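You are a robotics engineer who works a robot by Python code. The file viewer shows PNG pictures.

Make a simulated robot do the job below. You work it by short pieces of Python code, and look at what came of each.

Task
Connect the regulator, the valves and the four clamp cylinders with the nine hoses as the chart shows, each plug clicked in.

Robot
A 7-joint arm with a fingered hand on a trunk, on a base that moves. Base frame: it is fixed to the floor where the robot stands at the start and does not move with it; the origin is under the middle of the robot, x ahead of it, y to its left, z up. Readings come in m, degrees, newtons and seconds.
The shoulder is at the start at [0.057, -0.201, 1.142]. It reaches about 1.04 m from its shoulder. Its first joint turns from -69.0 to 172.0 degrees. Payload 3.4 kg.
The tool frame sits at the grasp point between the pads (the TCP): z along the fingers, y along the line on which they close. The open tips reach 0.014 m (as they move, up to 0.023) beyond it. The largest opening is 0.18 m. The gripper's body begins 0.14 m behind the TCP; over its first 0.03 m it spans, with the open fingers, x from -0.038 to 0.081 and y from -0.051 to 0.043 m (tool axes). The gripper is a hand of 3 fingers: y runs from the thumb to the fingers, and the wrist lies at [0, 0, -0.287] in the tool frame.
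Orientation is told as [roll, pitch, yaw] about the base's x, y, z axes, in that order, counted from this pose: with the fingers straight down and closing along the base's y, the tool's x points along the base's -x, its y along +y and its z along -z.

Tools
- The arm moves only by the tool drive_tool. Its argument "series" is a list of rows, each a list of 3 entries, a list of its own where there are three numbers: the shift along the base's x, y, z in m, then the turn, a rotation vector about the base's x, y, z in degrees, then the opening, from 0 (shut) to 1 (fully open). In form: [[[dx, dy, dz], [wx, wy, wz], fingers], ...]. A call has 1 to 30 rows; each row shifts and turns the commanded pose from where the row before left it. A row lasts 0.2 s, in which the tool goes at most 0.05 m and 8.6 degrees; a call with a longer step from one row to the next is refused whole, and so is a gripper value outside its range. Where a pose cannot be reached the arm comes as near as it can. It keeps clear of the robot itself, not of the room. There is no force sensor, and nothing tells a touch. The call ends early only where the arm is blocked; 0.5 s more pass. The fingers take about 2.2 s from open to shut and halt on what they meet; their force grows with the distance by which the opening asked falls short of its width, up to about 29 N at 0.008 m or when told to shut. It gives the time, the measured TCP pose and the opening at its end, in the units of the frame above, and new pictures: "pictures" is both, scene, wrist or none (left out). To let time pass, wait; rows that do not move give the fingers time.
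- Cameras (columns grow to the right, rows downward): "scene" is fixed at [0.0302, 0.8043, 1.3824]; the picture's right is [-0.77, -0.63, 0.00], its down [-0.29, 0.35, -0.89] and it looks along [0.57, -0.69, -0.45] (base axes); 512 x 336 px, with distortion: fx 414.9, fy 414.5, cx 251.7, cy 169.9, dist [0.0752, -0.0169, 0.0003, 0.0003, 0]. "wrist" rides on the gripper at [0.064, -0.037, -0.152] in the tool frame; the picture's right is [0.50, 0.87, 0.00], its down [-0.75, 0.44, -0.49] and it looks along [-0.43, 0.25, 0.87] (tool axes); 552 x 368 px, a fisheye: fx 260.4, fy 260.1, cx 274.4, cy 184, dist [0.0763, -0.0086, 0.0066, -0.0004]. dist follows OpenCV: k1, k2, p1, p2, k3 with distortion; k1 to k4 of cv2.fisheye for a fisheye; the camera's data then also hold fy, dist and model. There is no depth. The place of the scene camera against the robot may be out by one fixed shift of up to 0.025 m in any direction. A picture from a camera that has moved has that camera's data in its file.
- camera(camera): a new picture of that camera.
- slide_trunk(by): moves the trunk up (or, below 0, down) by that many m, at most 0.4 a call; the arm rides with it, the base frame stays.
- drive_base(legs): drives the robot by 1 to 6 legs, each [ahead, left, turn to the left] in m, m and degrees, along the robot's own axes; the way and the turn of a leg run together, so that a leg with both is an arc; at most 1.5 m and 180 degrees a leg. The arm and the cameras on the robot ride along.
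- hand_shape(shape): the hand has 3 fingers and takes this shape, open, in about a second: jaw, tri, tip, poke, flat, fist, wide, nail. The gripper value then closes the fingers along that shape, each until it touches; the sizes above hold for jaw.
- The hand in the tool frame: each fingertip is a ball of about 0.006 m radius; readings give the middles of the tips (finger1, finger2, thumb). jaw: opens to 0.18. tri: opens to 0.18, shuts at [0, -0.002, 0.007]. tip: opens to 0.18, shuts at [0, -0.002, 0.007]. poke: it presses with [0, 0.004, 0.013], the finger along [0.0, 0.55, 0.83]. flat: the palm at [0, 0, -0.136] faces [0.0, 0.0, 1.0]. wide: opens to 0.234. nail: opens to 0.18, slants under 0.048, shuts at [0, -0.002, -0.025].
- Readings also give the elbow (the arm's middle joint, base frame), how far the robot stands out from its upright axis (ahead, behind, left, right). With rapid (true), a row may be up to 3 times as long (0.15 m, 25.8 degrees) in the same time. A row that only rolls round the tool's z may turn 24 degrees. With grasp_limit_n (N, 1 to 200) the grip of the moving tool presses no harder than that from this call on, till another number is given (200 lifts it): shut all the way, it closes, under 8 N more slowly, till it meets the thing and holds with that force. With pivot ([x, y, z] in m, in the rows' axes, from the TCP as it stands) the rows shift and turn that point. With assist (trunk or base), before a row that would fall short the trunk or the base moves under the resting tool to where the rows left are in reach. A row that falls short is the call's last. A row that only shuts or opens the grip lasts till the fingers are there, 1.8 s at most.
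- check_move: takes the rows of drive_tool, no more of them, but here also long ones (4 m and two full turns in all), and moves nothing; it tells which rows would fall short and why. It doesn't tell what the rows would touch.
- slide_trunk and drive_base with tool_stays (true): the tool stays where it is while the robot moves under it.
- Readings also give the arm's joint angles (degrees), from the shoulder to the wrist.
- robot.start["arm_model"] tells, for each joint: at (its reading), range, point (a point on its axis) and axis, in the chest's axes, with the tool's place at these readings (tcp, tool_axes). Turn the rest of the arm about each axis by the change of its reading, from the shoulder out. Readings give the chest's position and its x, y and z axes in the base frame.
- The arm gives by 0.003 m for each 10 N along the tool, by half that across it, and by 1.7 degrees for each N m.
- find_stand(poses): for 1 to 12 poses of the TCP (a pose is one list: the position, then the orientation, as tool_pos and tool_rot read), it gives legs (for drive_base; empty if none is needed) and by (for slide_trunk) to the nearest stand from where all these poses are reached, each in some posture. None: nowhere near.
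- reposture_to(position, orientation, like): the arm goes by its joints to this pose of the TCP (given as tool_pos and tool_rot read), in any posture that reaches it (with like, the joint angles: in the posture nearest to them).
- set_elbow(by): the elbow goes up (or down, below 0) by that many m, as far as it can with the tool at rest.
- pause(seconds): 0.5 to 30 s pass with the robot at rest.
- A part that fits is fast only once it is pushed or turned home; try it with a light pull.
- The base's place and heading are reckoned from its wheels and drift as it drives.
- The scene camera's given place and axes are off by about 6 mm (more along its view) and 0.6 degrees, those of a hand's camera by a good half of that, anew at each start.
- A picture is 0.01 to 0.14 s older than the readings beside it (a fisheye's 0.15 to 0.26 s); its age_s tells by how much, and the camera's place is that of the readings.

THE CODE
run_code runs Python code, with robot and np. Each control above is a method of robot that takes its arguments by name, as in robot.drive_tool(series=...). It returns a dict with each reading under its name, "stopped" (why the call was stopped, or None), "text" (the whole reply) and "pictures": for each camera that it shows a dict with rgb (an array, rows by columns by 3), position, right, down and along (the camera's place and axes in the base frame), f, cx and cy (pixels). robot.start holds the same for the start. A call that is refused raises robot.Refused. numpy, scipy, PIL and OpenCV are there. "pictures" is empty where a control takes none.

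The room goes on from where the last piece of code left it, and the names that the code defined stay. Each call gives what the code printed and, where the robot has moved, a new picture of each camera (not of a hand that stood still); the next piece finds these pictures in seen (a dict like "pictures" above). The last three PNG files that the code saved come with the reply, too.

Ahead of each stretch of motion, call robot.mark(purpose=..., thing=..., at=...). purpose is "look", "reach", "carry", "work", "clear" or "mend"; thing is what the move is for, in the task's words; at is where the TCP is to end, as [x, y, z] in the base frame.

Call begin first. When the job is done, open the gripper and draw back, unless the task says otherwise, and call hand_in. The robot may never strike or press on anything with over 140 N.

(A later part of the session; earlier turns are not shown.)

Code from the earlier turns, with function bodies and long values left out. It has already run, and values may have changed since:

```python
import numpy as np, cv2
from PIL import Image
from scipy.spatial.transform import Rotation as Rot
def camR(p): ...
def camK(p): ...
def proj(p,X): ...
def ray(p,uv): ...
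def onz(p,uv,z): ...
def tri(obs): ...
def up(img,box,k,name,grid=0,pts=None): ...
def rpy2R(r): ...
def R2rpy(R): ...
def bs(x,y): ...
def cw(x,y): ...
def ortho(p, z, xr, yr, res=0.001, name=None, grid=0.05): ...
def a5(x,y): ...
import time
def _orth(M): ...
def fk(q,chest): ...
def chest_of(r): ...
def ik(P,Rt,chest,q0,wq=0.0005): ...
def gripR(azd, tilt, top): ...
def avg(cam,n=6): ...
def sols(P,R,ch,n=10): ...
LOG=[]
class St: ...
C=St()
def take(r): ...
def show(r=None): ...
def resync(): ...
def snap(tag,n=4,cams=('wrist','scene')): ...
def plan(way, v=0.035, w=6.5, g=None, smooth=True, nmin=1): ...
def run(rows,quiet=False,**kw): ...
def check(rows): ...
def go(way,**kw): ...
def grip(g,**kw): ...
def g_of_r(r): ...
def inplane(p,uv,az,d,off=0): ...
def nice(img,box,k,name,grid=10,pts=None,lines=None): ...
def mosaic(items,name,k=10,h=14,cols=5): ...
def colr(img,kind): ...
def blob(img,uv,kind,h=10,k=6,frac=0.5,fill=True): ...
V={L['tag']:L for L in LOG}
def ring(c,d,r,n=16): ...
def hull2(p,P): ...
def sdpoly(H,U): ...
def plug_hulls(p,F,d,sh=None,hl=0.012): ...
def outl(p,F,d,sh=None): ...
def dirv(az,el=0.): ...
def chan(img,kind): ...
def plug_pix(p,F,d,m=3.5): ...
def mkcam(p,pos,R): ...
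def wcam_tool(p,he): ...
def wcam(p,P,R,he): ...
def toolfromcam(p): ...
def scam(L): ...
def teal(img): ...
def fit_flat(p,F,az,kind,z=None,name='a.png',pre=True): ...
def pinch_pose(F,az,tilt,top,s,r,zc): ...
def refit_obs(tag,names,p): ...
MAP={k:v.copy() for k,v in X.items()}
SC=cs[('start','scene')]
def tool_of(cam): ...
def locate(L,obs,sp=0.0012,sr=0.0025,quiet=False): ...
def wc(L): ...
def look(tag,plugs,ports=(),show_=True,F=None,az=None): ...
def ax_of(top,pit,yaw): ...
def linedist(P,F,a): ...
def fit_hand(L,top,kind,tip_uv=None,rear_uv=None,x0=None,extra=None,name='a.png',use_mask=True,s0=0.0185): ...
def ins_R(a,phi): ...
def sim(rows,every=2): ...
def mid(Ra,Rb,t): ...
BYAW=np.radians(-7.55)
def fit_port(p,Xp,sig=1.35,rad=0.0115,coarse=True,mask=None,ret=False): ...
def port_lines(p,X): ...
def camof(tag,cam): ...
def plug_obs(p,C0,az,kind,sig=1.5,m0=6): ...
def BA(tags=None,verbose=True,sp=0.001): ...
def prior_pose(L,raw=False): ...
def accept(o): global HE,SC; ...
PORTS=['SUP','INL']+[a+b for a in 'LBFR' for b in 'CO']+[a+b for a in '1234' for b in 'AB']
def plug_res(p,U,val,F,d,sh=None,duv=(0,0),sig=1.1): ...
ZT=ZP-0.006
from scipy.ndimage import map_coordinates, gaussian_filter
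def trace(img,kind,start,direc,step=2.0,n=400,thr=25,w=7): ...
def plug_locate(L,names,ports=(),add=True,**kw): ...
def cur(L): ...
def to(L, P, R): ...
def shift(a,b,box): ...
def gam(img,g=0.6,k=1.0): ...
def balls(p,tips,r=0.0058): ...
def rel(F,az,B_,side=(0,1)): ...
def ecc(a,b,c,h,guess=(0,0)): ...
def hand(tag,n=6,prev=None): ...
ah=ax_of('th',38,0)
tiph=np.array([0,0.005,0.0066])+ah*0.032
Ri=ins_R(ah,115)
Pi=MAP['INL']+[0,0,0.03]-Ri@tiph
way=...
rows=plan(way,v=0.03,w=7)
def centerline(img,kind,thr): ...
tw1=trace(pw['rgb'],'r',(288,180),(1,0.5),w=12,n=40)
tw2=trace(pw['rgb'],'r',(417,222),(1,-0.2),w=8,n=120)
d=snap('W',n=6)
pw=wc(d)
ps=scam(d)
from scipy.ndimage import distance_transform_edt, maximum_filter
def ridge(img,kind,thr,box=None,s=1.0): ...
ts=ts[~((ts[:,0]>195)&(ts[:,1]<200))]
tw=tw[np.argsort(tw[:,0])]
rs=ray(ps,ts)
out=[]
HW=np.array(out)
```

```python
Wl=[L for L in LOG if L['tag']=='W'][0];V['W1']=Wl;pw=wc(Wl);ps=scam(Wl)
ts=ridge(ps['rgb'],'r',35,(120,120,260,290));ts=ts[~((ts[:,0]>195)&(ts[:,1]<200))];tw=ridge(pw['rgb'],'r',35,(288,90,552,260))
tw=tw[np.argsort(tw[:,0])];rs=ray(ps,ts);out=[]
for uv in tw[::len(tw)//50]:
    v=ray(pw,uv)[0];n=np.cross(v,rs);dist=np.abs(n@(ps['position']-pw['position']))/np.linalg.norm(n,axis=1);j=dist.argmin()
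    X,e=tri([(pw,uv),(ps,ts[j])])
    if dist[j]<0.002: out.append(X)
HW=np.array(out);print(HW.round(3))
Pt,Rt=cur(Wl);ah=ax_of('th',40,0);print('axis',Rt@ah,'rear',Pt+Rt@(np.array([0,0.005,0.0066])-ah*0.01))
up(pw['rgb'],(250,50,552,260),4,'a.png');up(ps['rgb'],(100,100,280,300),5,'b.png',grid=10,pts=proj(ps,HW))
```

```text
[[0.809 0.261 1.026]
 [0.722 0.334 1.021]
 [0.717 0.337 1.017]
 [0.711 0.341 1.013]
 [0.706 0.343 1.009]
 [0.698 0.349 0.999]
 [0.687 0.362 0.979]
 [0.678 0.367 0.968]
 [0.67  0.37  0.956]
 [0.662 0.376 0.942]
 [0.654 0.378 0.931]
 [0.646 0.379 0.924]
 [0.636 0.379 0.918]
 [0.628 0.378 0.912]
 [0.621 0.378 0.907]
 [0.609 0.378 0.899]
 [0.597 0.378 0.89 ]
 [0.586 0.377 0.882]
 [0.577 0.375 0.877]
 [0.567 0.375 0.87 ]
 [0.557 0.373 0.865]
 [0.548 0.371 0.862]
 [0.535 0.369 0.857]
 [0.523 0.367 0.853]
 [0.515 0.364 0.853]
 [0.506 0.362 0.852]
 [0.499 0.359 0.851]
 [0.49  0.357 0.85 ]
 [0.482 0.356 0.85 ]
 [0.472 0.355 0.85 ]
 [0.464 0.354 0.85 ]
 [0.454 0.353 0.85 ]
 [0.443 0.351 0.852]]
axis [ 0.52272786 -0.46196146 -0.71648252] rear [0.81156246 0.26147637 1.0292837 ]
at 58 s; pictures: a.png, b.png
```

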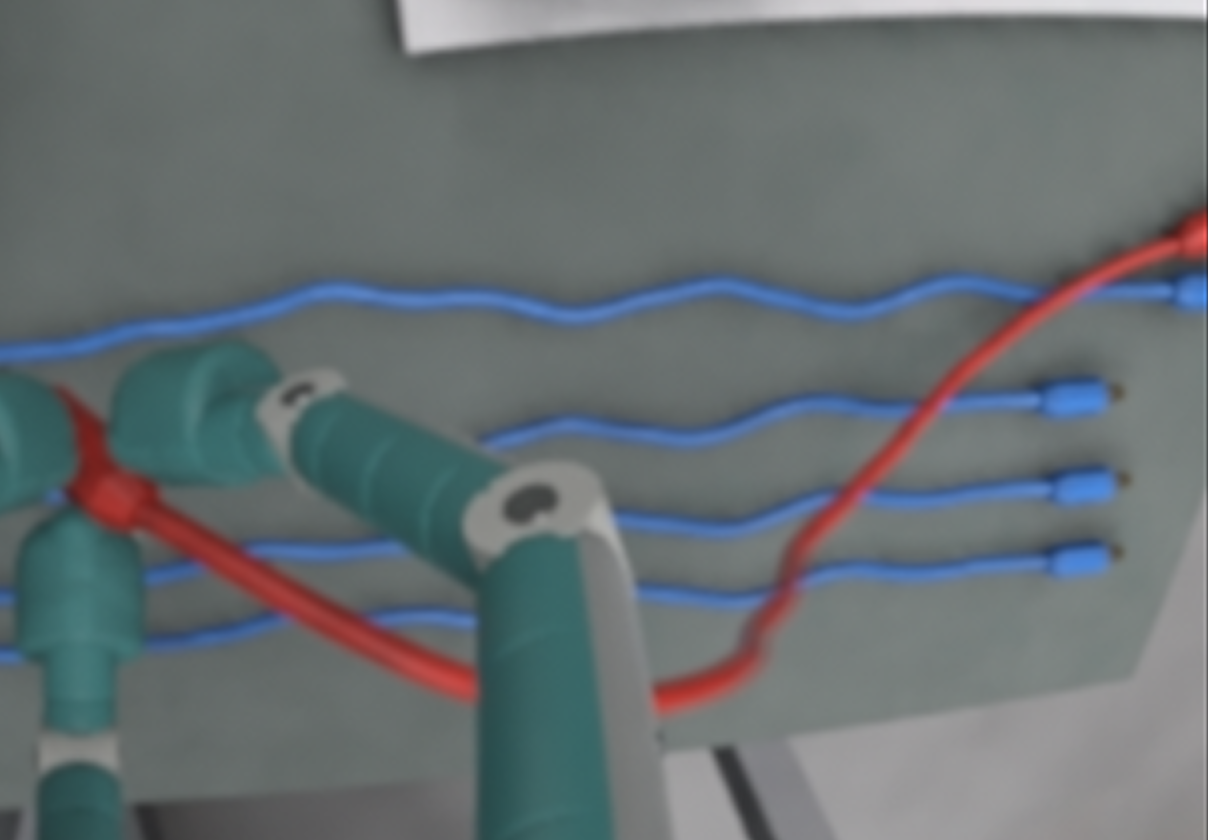

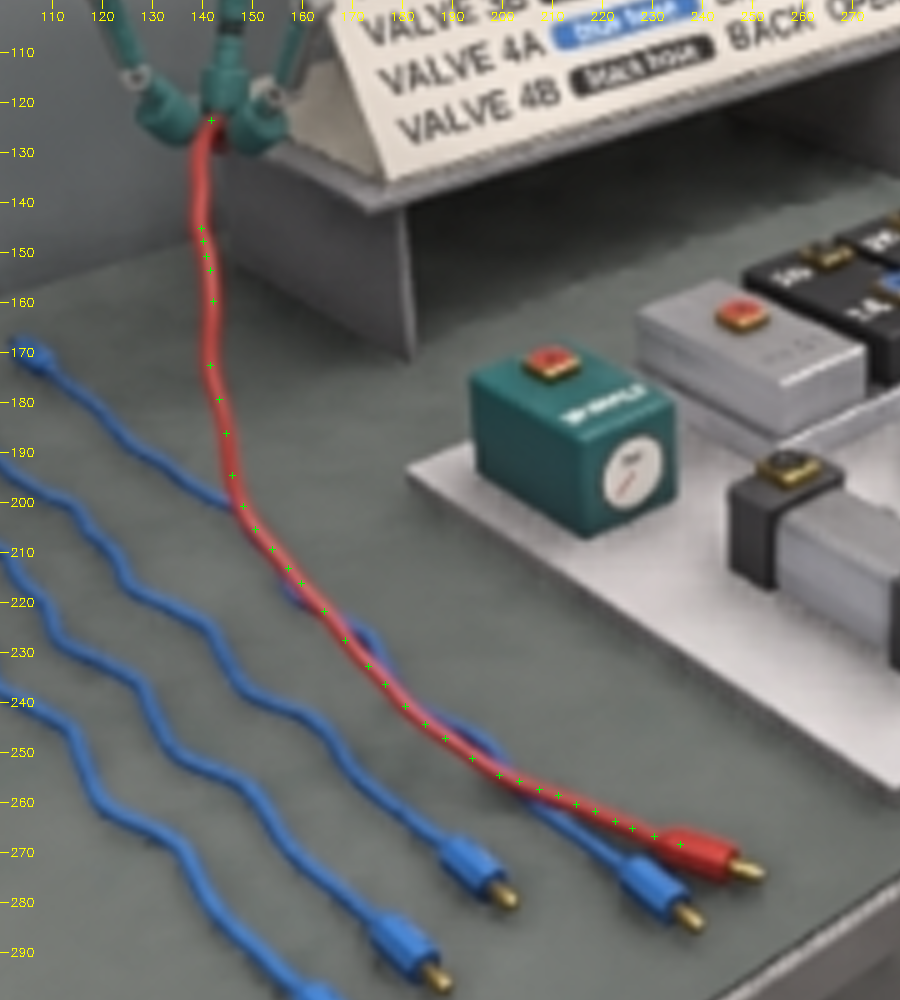

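```python
from scipy.optimize import minimize
def rod2d(lg,L,th0,h0,H=0.0,mp=0.05,N=24,k0=1.0,init=None,floor=None):
    ds=L/N;seg=np.r_[np.full(N,ds),0.0415];w=np.r_[np.full(N,ds),mp]
    def shape(th):
        x=np.r_[0,np.cumsum(seg*np.cos(th))];z=h0+np.r_[0,np.cumsum(seg*np.sin(th))];return x,z
    def E(th):
        x,z=shape(th);dth=np.diff(np.r_[th0,th]);k=np.full(N+1,lg**3/ds);k[0]*=k0;k[-1]*=k0
        zz=z.copy();zz[-2]-=0.002
        fl=0 if floor is None else floor(x)
        pen=np.minimum(zz-fl,0)
        return (0.5*(k*dth**2).sum()+(w*(z[1:]+z[:-1])/2).sum()+H*x[-1]+0.5*300*(pen**2).sum())*100
    th=init if init is not None else np.linspace(th0,-0.7,N+1)
    r=minimize(E,th,method='BFGS');return (*shape(r.x),r.x)
hd=np.r_[0,np.cumsum(np.linalg.norm(np.diff(HW[:,:2],axis=0),axis=1))];hz=HW[:,2]-0.850
import matplotlib;matplotlib.use('Agg');import matplotlib.pyplot as plt
fig,ax=plt.subplots(2,1,figsize=(12,11));ax[0].plot(hd,hz,'k.')
for lg in (0.08,0.1,0.12,0.14):
    for H in (0,0.08):
        x,z,th=rod2d(lg,0.462,np.radians(44),hz[0],H);ax[0].plot(x,z,'-' if H==0 else '--',label='%.2f H%.2f'%(lg,H))
        x,z,th=rod2d(lg,0.52,np.radians(90),0.093,H);ax[1].plot(x,z,'-' if H==0 else '--',label='%.2f H%.2f'%(lg,H))
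for a in ax: a.legend();a.set_aspect('equal');a.grid()
plt.savefig('a.png',dpi=90)
```

```text
Traceback (most recent call last):
  File "code60", line 15, in <module>
    import matplotlib;matplotlib.use('Agg');import matplotlib.pyplot as plt
    ^^^^^^^^^^^^^^^^^
ModuleNotFoundError: No module named 'matplotlib'
at 58 s; pictures: none, as the robot has not moved
```

```python
def plot2(curves,xr,yr,s=2200):
    im=np.full((int((yr[1]-yr[0])*s),int((xr[1]-xr[0])*s),3),255,np.uint8);T=lambda x,y:np.c_[(np.array(x)-xr[0])*s,(yr[1]-np.array(y))*s].astype(np.int32)
    for g in np.arange(-1,1.2,0.05):
        cv2.polylines(im,[T([g,g],yr)],False,(225,225,225));cv2.polylines(im,[T(xr,[g,g])],False,(225,225,225))
    for i,(x,y,col,lab) in enumerate(curves):
        if lab=='pts':
            for q in T(x,y): cv2.circle(im,tuple(int(a) for a in q),3,col,-1)
        else: cv2.polylines(im,[T(x,y)],False,col,1,cv2.LINE_AA);cv2.putText(im,lab,(im.shape[1]-150,15+15*i),0,0.45,col)
    return im
A_=[(hd,hz,(0,0,0),'pts')];B_=[]
for lg,col in ((0.07,(255,0,0)),(0.09,(0,160,0)),(0.11,(0,0,255)),(0.13,(200,0,200))):
    for H in (0,0.08):
        c=col if H==0 else tuple((np.array(col)*0.5+120).astype(int).tolist())
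        x,z,th=rod2d(lg,0.462,np.radians(44),hz[0],H);A_.append((x,z,c,'%.2f H%.2f'%(lg,H)))
        x,z,th=rod2d(lg,0.52,np.radians(90),0.093,H);B_.append((x,z,c,'%.2f H%.2f'%(lg,H)));print(lg,H,'reach',x[-1].round(3),'apex',z.max().round(3),'plug deg',np.degrees(th[-1]).round(0))
Image.fromarray(np.vstack([plot2(A_,(-0.02,0.58),(-0.02,0.25)),plot2(B_,(-0.02,0.58),(-0.02,0.27))])).save('a.png')
```

```text
0.07 0 reach 0.52 apex 0.107 plug deg -2.0
0.07 0.08 reach 0.507 apex 0.113 plug deg -2.0
0.09 0 reach 0.517 apex 0.118 plug deg -0.0
0.09 0.08 reach 0.508 apex 0.122 plug deg -0.0
0.11 0 reach 0.513 apex 0.128 plug deg 1.0
0.11 0.08 reach 0.505 apex 0.132 plug deg 1.0
0.13 0 reach 0.507 apex 0.137 plug deg 2.0
0.13 0.08 reach 0.5 apex 0.142 plug deg 2.0
at 58 s; pictures: a.png
```

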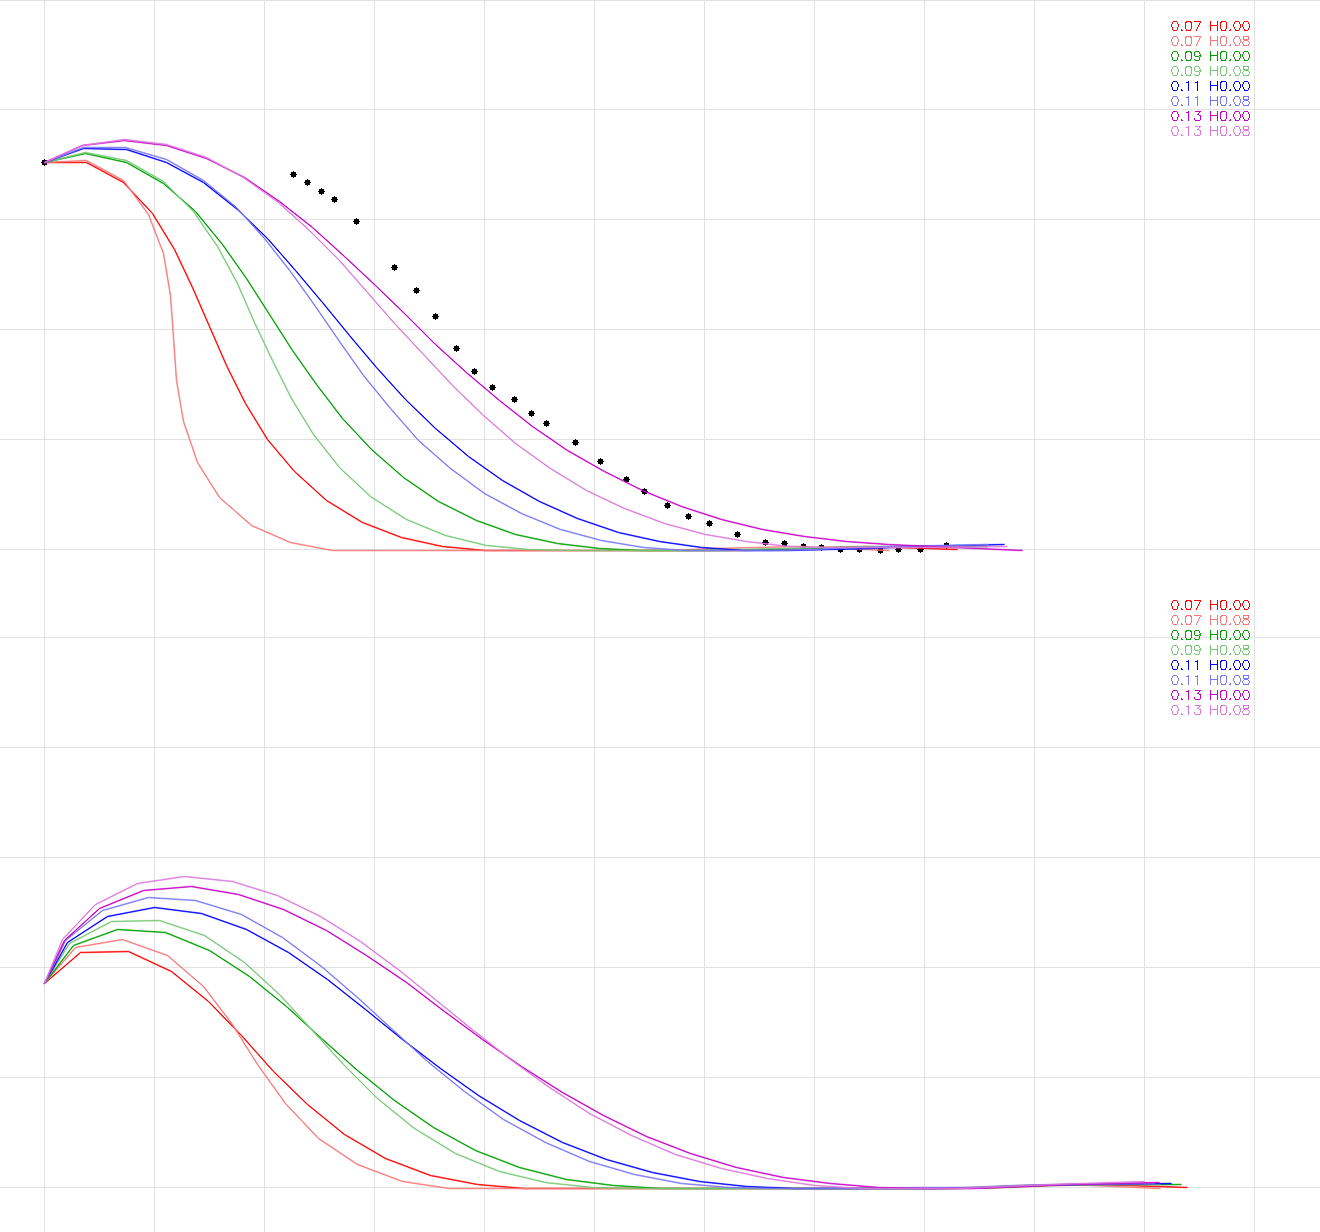

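```python
A_=[(hd,hz,(0,0,0),'pts')]
for lg,col in ((0.145,(255,0,0)),(0.16,(0,160,0)),(0.175,(0,0,255))):
    for H in (0.1,0.2):
        c=col if H==0.1 else tuple((np.array(col)*0.5+120).astype(int).tolist())
        x,z,th=rod2d(lg,0.462,np.radians(44),hz[0],H);A_.append((x,z,c,'%.3f H%.2f'%(lg,H)))
def arch(lg,L,h0,span,hend,thend=None,N=24,mp=0.05,init=None):
    ds=L/N;seg=np.r_[np.full(N,ds),0.0415];w=np.r_[np.full(N,ds),mp];K=200
    def shape(th): return np.r_[0,np.cumsum(seg*np.cos(th))],h0+np.r_[0,np.cumsum(seg*np.sin(th))]
    def E(th):
        x,z=shape(th);dth=np.diff(np.r_[np.pi/2,th]);e=0.5*lg**3/ds*(dth**2).sum()+(w*(z[1:]+z[:-1])/2).sum()+0.5*K*((x[-1]-span)**2+(z[-1]-hend)**2)
        if thend is not None: e+=0.5*5*(th[-1]-thend)**2
        return e*100
    r=minimize(E,init if init is not None else np.linspace(1.5,-1.7,N+1),method='BFGS');x,z=shape(r.x)
    return x,z,r.x,K*(x[-1]-span),-K*(z[-1]-hend),(0 if thend is None else 5*(r.x[-1]-thend))
B_=[]
for hend in (0.0,0.063):
  for span in (0.11,0.17,0.2,0.25,0.3,0.35,0.4,0.45):
    x,z,th,H,Vv,M=arch(0.16,0.52,0.093,span,hend);x2,z2,th2,H2,V2,M2=arch(0.16,0.52,0.093,span,hend,-np.pi/2)
    print('h',hend,'span',span,'pinned: deg',np.degrees(th[-1]).round(0),'H',round(H,2),'V',round(Vv,2),'apex',z.max().round(2),'| upright: M',round(M2,3),'H',round(H2,2),'apex',z2.max().round(2))
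    if hend: B_+=[(x,z,(255,0,0),''),(x2,z2,(0,0,255),'')]
x,z,th=rod2d(0.16,0.52,np.pi/2,0.093,0.1);print('first plug M',0.16**3/(0.52/24)*(np.pi/2-th[0]),x[-1],np.degrees(th[-1]));B_.append((x,z,(0,150,0),'free'))
Image.fromarray(np.vstack([plot2(A_,(-0.05,0.55),(-0.02,0.22)),plot2(B_,(-0.05,0.55),(-0.02,0.36))])).save('a.png')
```

```text
h 0.0 span 0.11 pinned: deg -171.0 H -0.03 V 0.43 apex 0.21 | upright: M -0.047 H 0.35 apex 0.28
h 0.0 span 0.17 pinned: deg -142.0 H 0.06 V 0.41 apex 0.23 | upright: M -0.033 H 0.3 apex 0.27
h 0.0 span 0.2 pinned: deg -129.0 H 0.1 V 0.39 apex 0.24 | upright: M -0.026 H 0.28 apex 0.27
h 0.0 span 0.25 pinned: deg -109.0 H 0.14 V 0.36 apex 0.25 | upright: M -0.014 H 0.23 apex 0.26
h 0.0 span 0.3 pinned: deg -91.0 H 0.17 V 0.32 apex 0.24 | upright: M -0.0 H 0.17 apex 0.24
h 0.0 span 0.35 pinned: deg -73.0 H 0.19 V 0.3 apex 0.23 | upright: M 0.015 H 0.09 apex 0.22
h 0.0 span 0.4 pinned: deg -54.0 H 0.2 V 0.27 apex 0.22 | upright: M 0.036 H -0.04 apex 0.2
h 0.0 span 0.45 pinned: deg -29.0 H 0.21 V 0.25 apex 0.19 | upright: M 0.074 H -0.39 apex 0.16
h 0.063 span 0.11 pinned: deg -178.0 H -0.03 V 0.48 apex 0.23 | upright: M -0.037 H 0.38 apex 0.31
h 0.063 span 0.17 pinned: deg -136.0 H 0.12 V 0.41 apex 0.28 | upright: M -0.025 H 0.32 apex 0.31
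h 0.063 span 0.2 pinned: deg -121.0 H 0.16 V 0.38 apex 0.29 | upright: M -0.019 H 0.29 apex 0.3
h 0.063 span 0.25 pinned: deg -101.0 H 0.19 V 0.33 apex 0.29 | upright: M -0.008 H 0.24 apex 0.29
h 0.063 span 0.3 pinned: deg -84.0 H 0.21 V 0.3 apex 0.28 | upright: M 0.005 H 0.18 apex 0.28
h 0.063 span 0.35 pinned: deg -67.0 H 0.22 V 0.27 apex 0.27 | upright: M 0.02 H 0.1 apex 0.26
h 0.063 span 0.4 pinned: deg -50.0 H 0.23 V 0.25 apex 0.25 | upright: M 0.04 H -0.03 apex 0.23
h 0.063 span 0.45 pinned: deg -28.0 H 0.25 V 0.23 apex 0.22 | upright: M 0.077 H -0.35 apex 0.19
first plug M 0.05575470278406246 0.49074349057216105 -6.631340872766406
at 58 s; pictures: a.png
```

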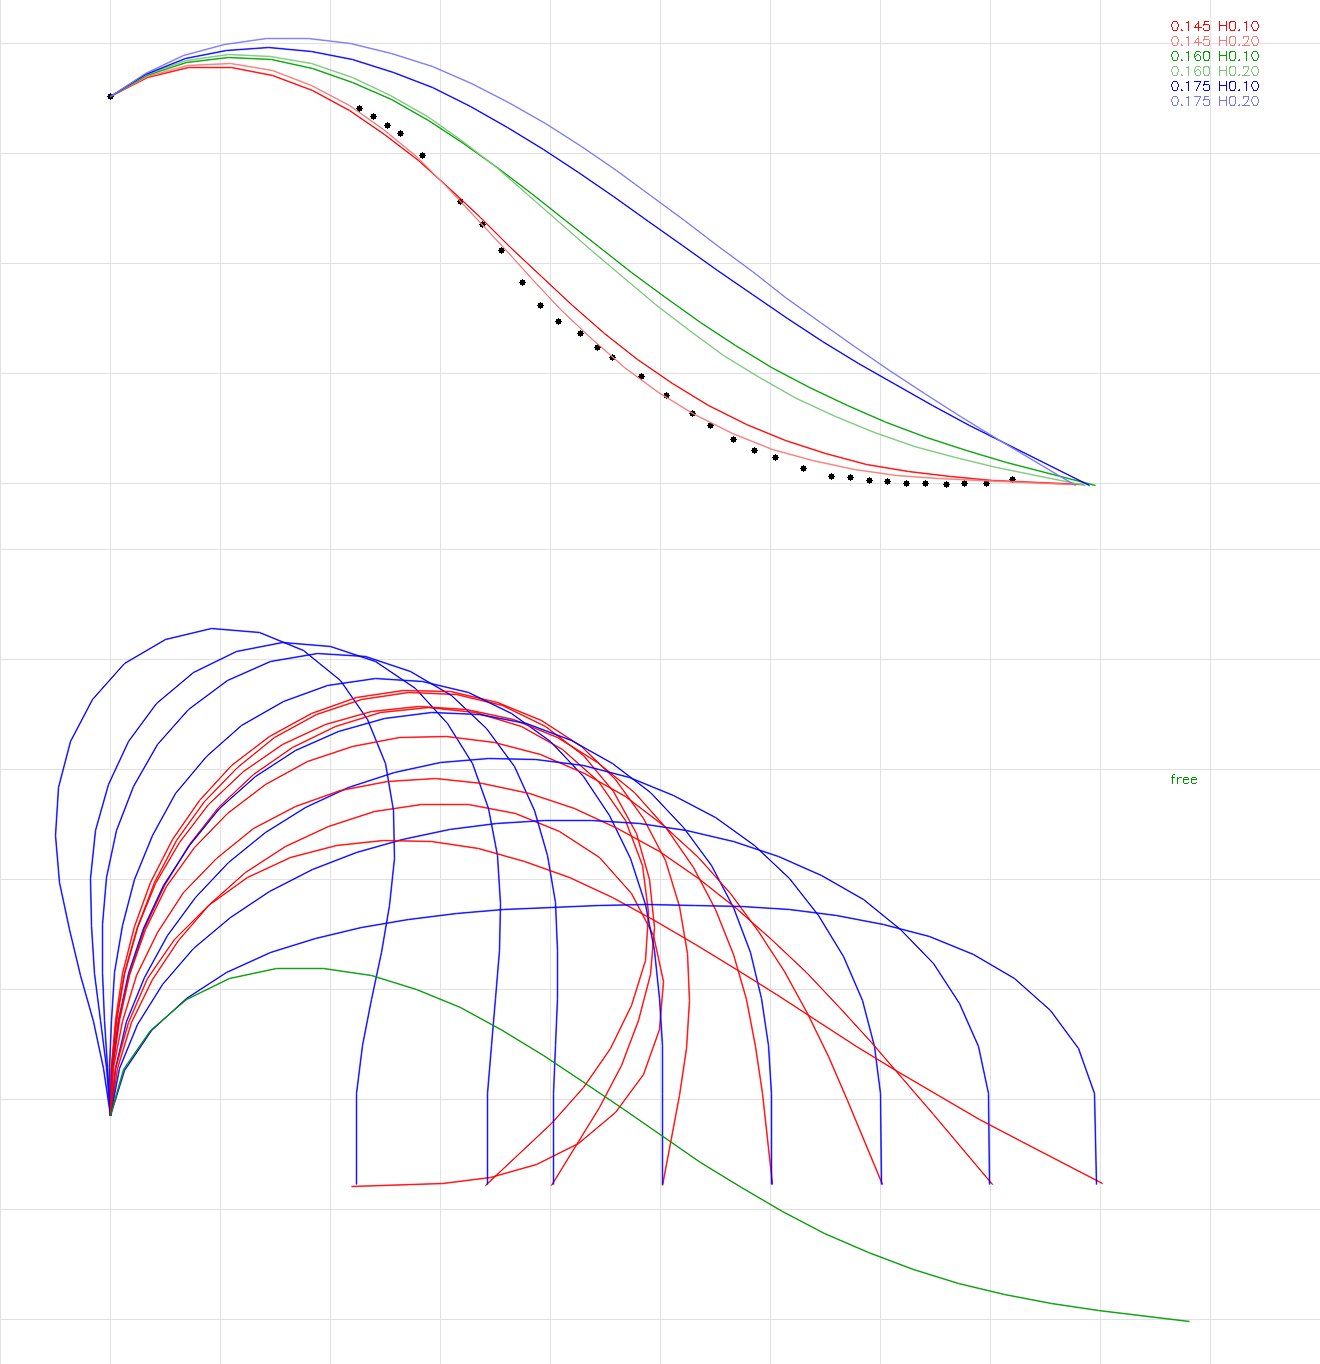

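```python
lib8=r'''
from scipy.optimize import minimize
BX=np.array([np.cos(BYAW),np.sin(BYAW),0]);BY=np.array([-np.sin(BYAW),np.cos(BYAW),0]);RB=np.array([BX,BY,[0,0,1]])
def box(c,off,half,ztop,zbot=0.845):
    c=np.array(c,float)+BX*off[0]+BY*off[1];return (np.array([c[0],c[1],(ztop+zbot)/2]),np.array([half[0],half[1],(ztop-zbot)/2]))
BOXES=[box(TABC,(0,0),TABH,0.845,0.80),box(TABC,(TABH[0]+0.1,0),(0.1,1.0),1.6,0.5),box(MAP['cor'],(0.168,-0.28),(0.168,0.28),0.853),
 box(MAP['SUP'],(-0.024,0),(0.045,0.029),0.914),box(MAP['INL'],(-0.012,0),(0.055,0.029),0.907)]
for n in 'LBFR': BOXES.append(box(MAP[n+'C'],(0.05,0),(0.066,0.022),0.903))
for n in '1234': BOXES.append(box(MAP[n+'A'],(0.02,0.015),(0.052,0.029),0.907))
BOXES+=[box([0.811,0.166,0],(0.1,-0.22),(0.1,0.22),0.956,0.95),box([0.826,0.137,0],(0.085,-0.002),(0.085,0.003),0.95),box([0.826,0.137,0],(0.085,-0.39),(0.085,0.003),0.95),box([0.821,0.148,0],(0.12,-0.2),(0.06,0.2),1.1,0.95)]
def sdf(X):
    Cc=np.array([b[0] for b in BOXES]);Hh=np.array([b[1] for b in BOXES])
    L=(X[:,None,:]-Cc[None])@RB.T;Q=np.abs(L)-Hh[None];Qp=np.maximum(Q,0);dn=np.linalg.norm(Qp,axis=2);d=dn+np.minimum(Q.max(2),0)
    j=d.argmin(1);i=np.arange(len(X));q=Q[i,j];g=Qp[i,j]/(dn[i,j][:,None]+1e-12);ins=dn[i,j]<1e-9
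    g[ins]=np.eye(3)[q[ins].argmax(1)];return d[i,j],(g*np.sign(L[i,j]))@RB
class Hose:
    def __init__(s,pts,L=0.52,N=20,lg=0.142,mu=0.9,mp=0.06):
        # pts: polyline from the held plug's rear to the free plug's tip
        pts=np.array(pts,float);a=np.r_[0,np.cumsum(np.linalg.norm(np.diff(pts,axis=0),axis=1))]
        s.seg=np.r_[np.full(N,L/N),0.0415];u=np.r_[0,np.cumsum(s.seg)];u*=a[-1]/u[-1]
        X=np.c_[[np.interp(u,a,pts[:,k]) for k in range(3)]].T;T=np.diff(X,axis=0);s.T=T/np.linalg.norm(T,axis=1)[:,None];s.X=X[0]+np.vstack([np.zeros(3),np.cumsum(s.T*s.seg[:,None],0)])
        s.w=np.r_[np.full(N-1,L/N),L/N/2+mp*0.7,mp*0.3];s.k=lg**3/(L/N);s.mu=mu;s.rad=np.r_[np.full(N-1,0.0027),0.006,0.004];s.lam=np.zeros(N+1);s.n=np.tile([0,0,1.],(N+1,1))
    def step(s,X0,t0,end=None,it=2,visc=0.3):
        Xp=s.X[1:].copy();K=60.;t0=np.array(t0,float)
        for _ in range(it):
            def E(v):
                D=v.reshape(-1,3);nn=np.linalg.norm(D,axis=1)[:,None];T=D/nn;X=X0+np.cumsum(T*s.seg[:,None],0)
                d,g=sdf(X);pen=np.maximum(s.rad-d,0);e=(s.w*X[:,2]).sum()+0.5*K*(pen**2).sum();G=-K*pen[:,None]*g;G[:,2]+=s.w
                dx=X-Xp;dt=dx-(dx*s.n).sum(1)[:,None]*s.n;m=np.sqrt((dt**2).sum(1)+2e-7);e+=s.mu*(s.lam*m).sum();G+=s.mu*(s.lam/m)[:,None]*dt
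                e+=0.5*visc*(s.w[:,None]*dx**2).sum();G+=visc*s.w[:,None]*dx
                if end is not None: r=X[-1]-end[0];e+=0.5*200*r@r;G[-1]+=200*r
                GT=np.cumsum(G[::-1],0)[::-1]*s.seg[:,None]
                if end is not None and end[1] is not None: r=T[-1]-end[1];e+=0.5*3*r@r;GT[-1]+=3*r
                A=np.vstack([t0,T]);dd=np.diff(A,axis=0);e+=0.5*s.k*(dd**2).sum();GT+=s.k*dd;GT[:-1]-=s.k*dd[1:]
                return e*100,((GT-T*(GT*T).sum(1)[:,None])/nn).ravel()*100
            r=minimize(E,s.T.ravel(),jac=True,method='L-BFGS-B',options=dict(maxiter=250,maxcor=25,ftol=1e-12))
            D=r.x.reshape(-1,3);s.T=D/np.linalg.norm(D,axis=1)[:,None];s.X=X0+np.vstack([np.zeros(3),np.cumsum(s.T*s.seg[:,None],0)])
            d,s.n=sdf(s.X[1:]);s.lam=0.5*s.lam+0.5*K*np.maximum(s.rad-d,0)
        s.M=s.k*np.linalg.norm(s.T[0]-t0);return s.X
    def carry(s,way,ds=0.012,da=6):
        # way: list of (rear position, hose direction at the plug)
        hist=[s.X.copy()]
        for (P0,t0),(P1,t1) in zip(way[:-1],way[1:]):
            P0,P1,t0,t1=[np.array(a,float) for a in (P0,P1,t0,t1)];n=int(max(np.linalg.norm(P1-P0)/ds,np.degrees(np.arccos(np.clip(t0@t1,-1,1)))/da,1))+1
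            for u in np.arange(1,n+1)/n:
                t=t0*(1-u)+t1*u;s.step(P0*(1-u)+P1*u,t/np.linalg.norm(t))
            hist.append(s.X.copy())
        return hist
def topview(curves,name='a.png',xr=(0.2,1.12),yr=(-0.65,0.62),S=1000):
    im=np.full((int((xr[1]-xr[0])*S),int((yr[1]-yr[0])*S),3),255,np.uint8);T=lambda P:np.c_[(yr[1]-np.array(P)[:,1])*S,(xr[1]-np.array(P)[:,0])*S].astype(np.int32)
    for c,h in BOXES: cv2.polylines(im,[T([c+BX*h[0]*a+BY*h[1]*b for a,b in((1,1),(1,-1),(-1,-1),(-1,1))])],True,(120,120,120))
    for n in PORTS: q=T([MAP[n]])[0];cv2.circle(im,(int(q[0]),int(q[1])),5,(0,0,0));cv2.putText(im,n,(int(q[0])+6,int(q[1])),0,0.4,(0,0,0))
    for X,col in curves:
        cv2.polylines(im,[T(X)],False,col,1,cv2.LINE_AA);cv2.polylines(im,[T(X[-2:])],False,col,3)
    if name: Image.fromarray(im).save(name)
    return im
'''
c1=onz(wc(V['A3']),(411,81.5),ZT)[0];c2=onz(SC,(478,147),ZT)[0];c3=onz(SC,(296,99),ZT)[0];c4=onz(SC,(0,189),ZT)[0];print(c1,c2,c3,c4)
bx=np.array([np.cos(BYAW),np.sin(BYAW),0]);by=np.array([-bx[1],bx[0],0]);print([(round(c@bx,3),round(c@by,3)) for c in (c1,c2,c3,c4)])
e1=onz(wc(V['E']),[(259,104),(290,55),(325,5)],ZT);print(e1@bx)
u0,u1=e1@bx@np.ones(3)/3,(c3@bx+c4@bx)/2;v0,v1=c2@by,c1@by
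TABC=bx*(u0+u1)/2+by*(v0+v1)/2;TABH=((u1-u0)/2,(v1-v0)/2);UE=u0
open('lib8.py','w').write(lib8); exec(lib8)
k=np.array([0,0,1.])
t0=time.time()
for span in (0.3,0.36,0.42):
    P=MAP['LC']+k*0.028;tip=P+dirv(15)*span;tip[2]=0.849
    x,z,th,H,Vv,M=arch(0.142,0.52,P[2]-0.849,span,0);X=np.c_[P[0]+x*np.cos(np.radians(15)),P[1]+x*np.sin(np.radians(15))+z*0.05,0.849+z];X-=X[0]-P
    h=Hose(X)
    for i in range(4): h.step(P,k,(tip,None),visc=30)
    for i in range(25): h.step(P,k)
    print(span,'tip',h.X[-1].round(3),'dir',h.T[-1].round(2),'apex',h.X[h.X[:,2].argmax()].round(3),'mid',h.X[12].round(3))
print(time.time()-t0)
```

```text
[0.41331173 0.59227262 0.84513754] [ 0.24698316 -0.55781444  0.84513754] [ 0.95356536 -0.61329314  0.84513754] [1.10302385 0.49026006 0.84513754]
[(np.float64(0.332), np.float64(0.641)), (np.float64(0.318), np.float64(-0.521)), (np.float64(1.026), np.float64(-0.483)), (np.float64(1.029), np.float64(0.631))]
[0.3320266  0.33398178 0.33713696]
0.3 tip [0.634 0.259 0.535] dir [ 0.07  0.02 -1.  ] apex [0.467 0.204 0.968] mid [0.61  0.251 0.783]
0.36 tip [0.636 0.26  0.536] dir [ 0.08  0.03 -1.  ] apex [0.467 0.204 0.967] mid [0.612 0.252 0.784]
0.42 tip [0.835 0.298 0.836] dir [0.6  0.2  0.77] apex [0.488 0.205 0.978] mid [0.634 0.241 0.811]
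3.411933422088623
at 58 s; pictures: none, as the robot has not moved
```

```python
BOXES[0]=box(TABC,(0,0),TABH,0.845,0.55)
t0=time.time()
for L_ in (0.52,0.46):
  for span in (0.27,0.32,0.37,0.42):
    P=MAP['LC']+k*0.028;tip=P+dirv(15)*span;tip[2]=0.844
    x,z,th,H,Vv,M=arch(0.142,L_,P[2]-0.849,span,0);X=np.c_[P[0]+x*np.cos(np.radians(15)),P[1]+x*np.sin(np.radians(15))+z*0.05,0.849+z];X-=X[0]-P
    h=Hose(X,L=L_)
    for i in range(4): h.step(P,k,(tip,None),visc=100)
    a0=h.T[-1].round(2)
    for i in range(40): h.step(P,k,visc=10)
    print(L_,span,a0,'-> tip',h.X[-1].round(3),'moved',np.linalg.norm(h.X[-1]-tip).round(3),'dir',h.T[-1].round(2),'apex',h.X[h.X[:,2].argmax()].round(3))
print(time.time()-t0)
```

```text
0.52 0.27 [-0.3  -0.12 -0.95] -> tip [0.721 0.281 0.85 ] moved 0.036 dir [ 0.8  -0.6   0.03] apex [0.424 0.27  0.993]
0.52 0.32 [ 0.07 -0.02 -1.  ] -> tip [0.761 0.29  0.85 ] moved 0.028 dir [ 0.85 -0.53  0.03] apex [0.438 0.27  0.992]
0.52 0.37 [ 0.43  0.08 -0.9 ] -> tip [0.803 0.299 0.849] moved 0.02 dir [ 0.9  -0.44  0.03] apex [0.454 0.267 0.991]
0.52 0.42 [ 0.71  0.7  -0.05] -> tip [0.873 0.247 0.849] moved 0.066 dir [ 0.92 -0.38  0.02] apex [0.486 0.248 0.989]
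0.46 0.27 [ 0.01 -0.04 -1.  ] -> tip [0.707 0.268 0.848] moved 0.018 dir [ 0.75 -0.66 -0.02] apex [0.446 0.277 0.995]
0.46 0.32 [ 0.34  0.06 -0.94] -> tip [0.754 0.279 0.847] moved 0.016 dir [ 0.84 -0.54 -0.05] apex [0.464 0.272 0.995]
0.46 0.37 [ 0.66  0.15 -0.74] -> tip [0.803 0.292 0.847] moved 0.017 dir [ 0.94 -0.34 -0.08] apex [0.485 0.26  0.994]
0.46 0.42 [ 0.94  0.25 -0.24] -> tip [0.855 0.305 0.847] moved 0.021 dir [ 0.98  0.17 -0.09] apex [0.492 0.215 0.991]
9.497837781906128
at 58 s; pictures: none, as the robot has not moved
```

```python
for L_,a,b in ((0.46,'SUP','INL'),(0.52,'3A','RC'),(0.52,'2A','LC'),(0.52,'1B','FO')):
    P=MAP[a]+k*0.028;tip=MAP[b]-k*0.0135;D=tip-P;span=np.hypot(*D[:2]);e=np.r_[D[:2]/span,0];nn=np.cross(k,e)
    x,z,th,H,Vv,M=arch(0.142,L_,0.0415,span,0,-np.pi/2);X=P+np.outer(x,e)+np.outer(z-z[0],k)+np.outer(np.maximum(z-0.04,0)*0.1,nn)
    h=Hose(X,L=L_);h.rad[-2:]=-1
    for i in range(12): h.step(P,k,(tip,-k),visc=3)
    ap=h.X[h.X[:,2].argmax()];print(a,b,round(span,3),'apex z',ap[2].round(3),'side',np.abs((h.X-P)@nn).max().round(3),'M',round(h.M,3))
```

```text
SUP INL 0.114 apex z 1.133 side 0.0 M 0.014
3A RC 0.208 apex z 1.14 side 0.0 M 0.005
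2A LC 0.306 apex z 1.113 side 0.0 M 0.008
1B FO 0.175 apex z 1.146 side 0.0 M 0.008
at 58 s; pictures: none, as the robot has not moved
```

```python
import inspect, time
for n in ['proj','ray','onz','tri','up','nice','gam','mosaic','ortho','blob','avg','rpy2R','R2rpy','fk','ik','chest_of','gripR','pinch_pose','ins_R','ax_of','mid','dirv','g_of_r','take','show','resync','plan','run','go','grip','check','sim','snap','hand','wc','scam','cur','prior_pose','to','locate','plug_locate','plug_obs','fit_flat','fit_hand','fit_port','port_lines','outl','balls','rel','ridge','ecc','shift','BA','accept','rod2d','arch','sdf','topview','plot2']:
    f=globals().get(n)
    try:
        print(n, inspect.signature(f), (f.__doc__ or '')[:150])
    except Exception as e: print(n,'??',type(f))
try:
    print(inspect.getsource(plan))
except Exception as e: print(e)
r=robot.camera(camera='scene'); print(r['text'])
r2=robot.camera(camera='wrist')
from PIL import Image
Image.fromarray(r['pictures']['scene']['rgb']).resize((1536,1008),Image.LANCZOS).save('a.png')
Image.fromarray(r2['pictures']['wrist']['rgb']).resize((1380,920),Image.LANCZOS).save('b.png')
```

```text
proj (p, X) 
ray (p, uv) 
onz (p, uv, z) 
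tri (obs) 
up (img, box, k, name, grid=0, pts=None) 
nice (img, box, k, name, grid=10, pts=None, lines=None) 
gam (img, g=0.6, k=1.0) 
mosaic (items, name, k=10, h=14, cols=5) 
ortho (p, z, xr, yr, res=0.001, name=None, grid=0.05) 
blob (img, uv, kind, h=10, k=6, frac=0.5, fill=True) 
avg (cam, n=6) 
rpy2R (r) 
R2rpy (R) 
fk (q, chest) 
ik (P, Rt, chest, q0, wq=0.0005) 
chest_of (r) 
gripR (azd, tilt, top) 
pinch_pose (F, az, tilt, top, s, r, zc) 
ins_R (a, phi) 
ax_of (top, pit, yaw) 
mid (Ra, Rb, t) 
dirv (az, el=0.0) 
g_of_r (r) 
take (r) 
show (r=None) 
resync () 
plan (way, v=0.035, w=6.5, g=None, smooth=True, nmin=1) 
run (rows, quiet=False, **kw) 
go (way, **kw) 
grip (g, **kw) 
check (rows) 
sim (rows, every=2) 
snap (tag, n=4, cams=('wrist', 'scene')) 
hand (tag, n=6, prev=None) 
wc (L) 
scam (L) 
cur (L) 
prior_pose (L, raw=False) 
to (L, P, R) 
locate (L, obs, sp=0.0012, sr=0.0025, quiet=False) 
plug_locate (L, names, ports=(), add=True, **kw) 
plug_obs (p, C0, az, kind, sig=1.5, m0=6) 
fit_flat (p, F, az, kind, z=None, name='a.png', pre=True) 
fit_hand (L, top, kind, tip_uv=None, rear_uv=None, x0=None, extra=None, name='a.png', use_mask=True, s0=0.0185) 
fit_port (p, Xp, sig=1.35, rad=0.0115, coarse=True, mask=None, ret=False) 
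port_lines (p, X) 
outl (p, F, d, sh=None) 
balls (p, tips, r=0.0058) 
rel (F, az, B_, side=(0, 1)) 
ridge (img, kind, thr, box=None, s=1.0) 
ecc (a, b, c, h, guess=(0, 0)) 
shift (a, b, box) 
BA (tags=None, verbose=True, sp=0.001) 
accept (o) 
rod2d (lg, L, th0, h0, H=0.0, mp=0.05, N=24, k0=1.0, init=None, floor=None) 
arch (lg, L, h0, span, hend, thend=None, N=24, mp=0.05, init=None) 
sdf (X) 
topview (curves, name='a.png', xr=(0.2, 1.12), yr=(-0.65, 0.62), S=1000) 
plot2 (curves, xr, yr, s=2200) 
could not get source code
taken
at 58 s; pictures: a.png, b.png
```

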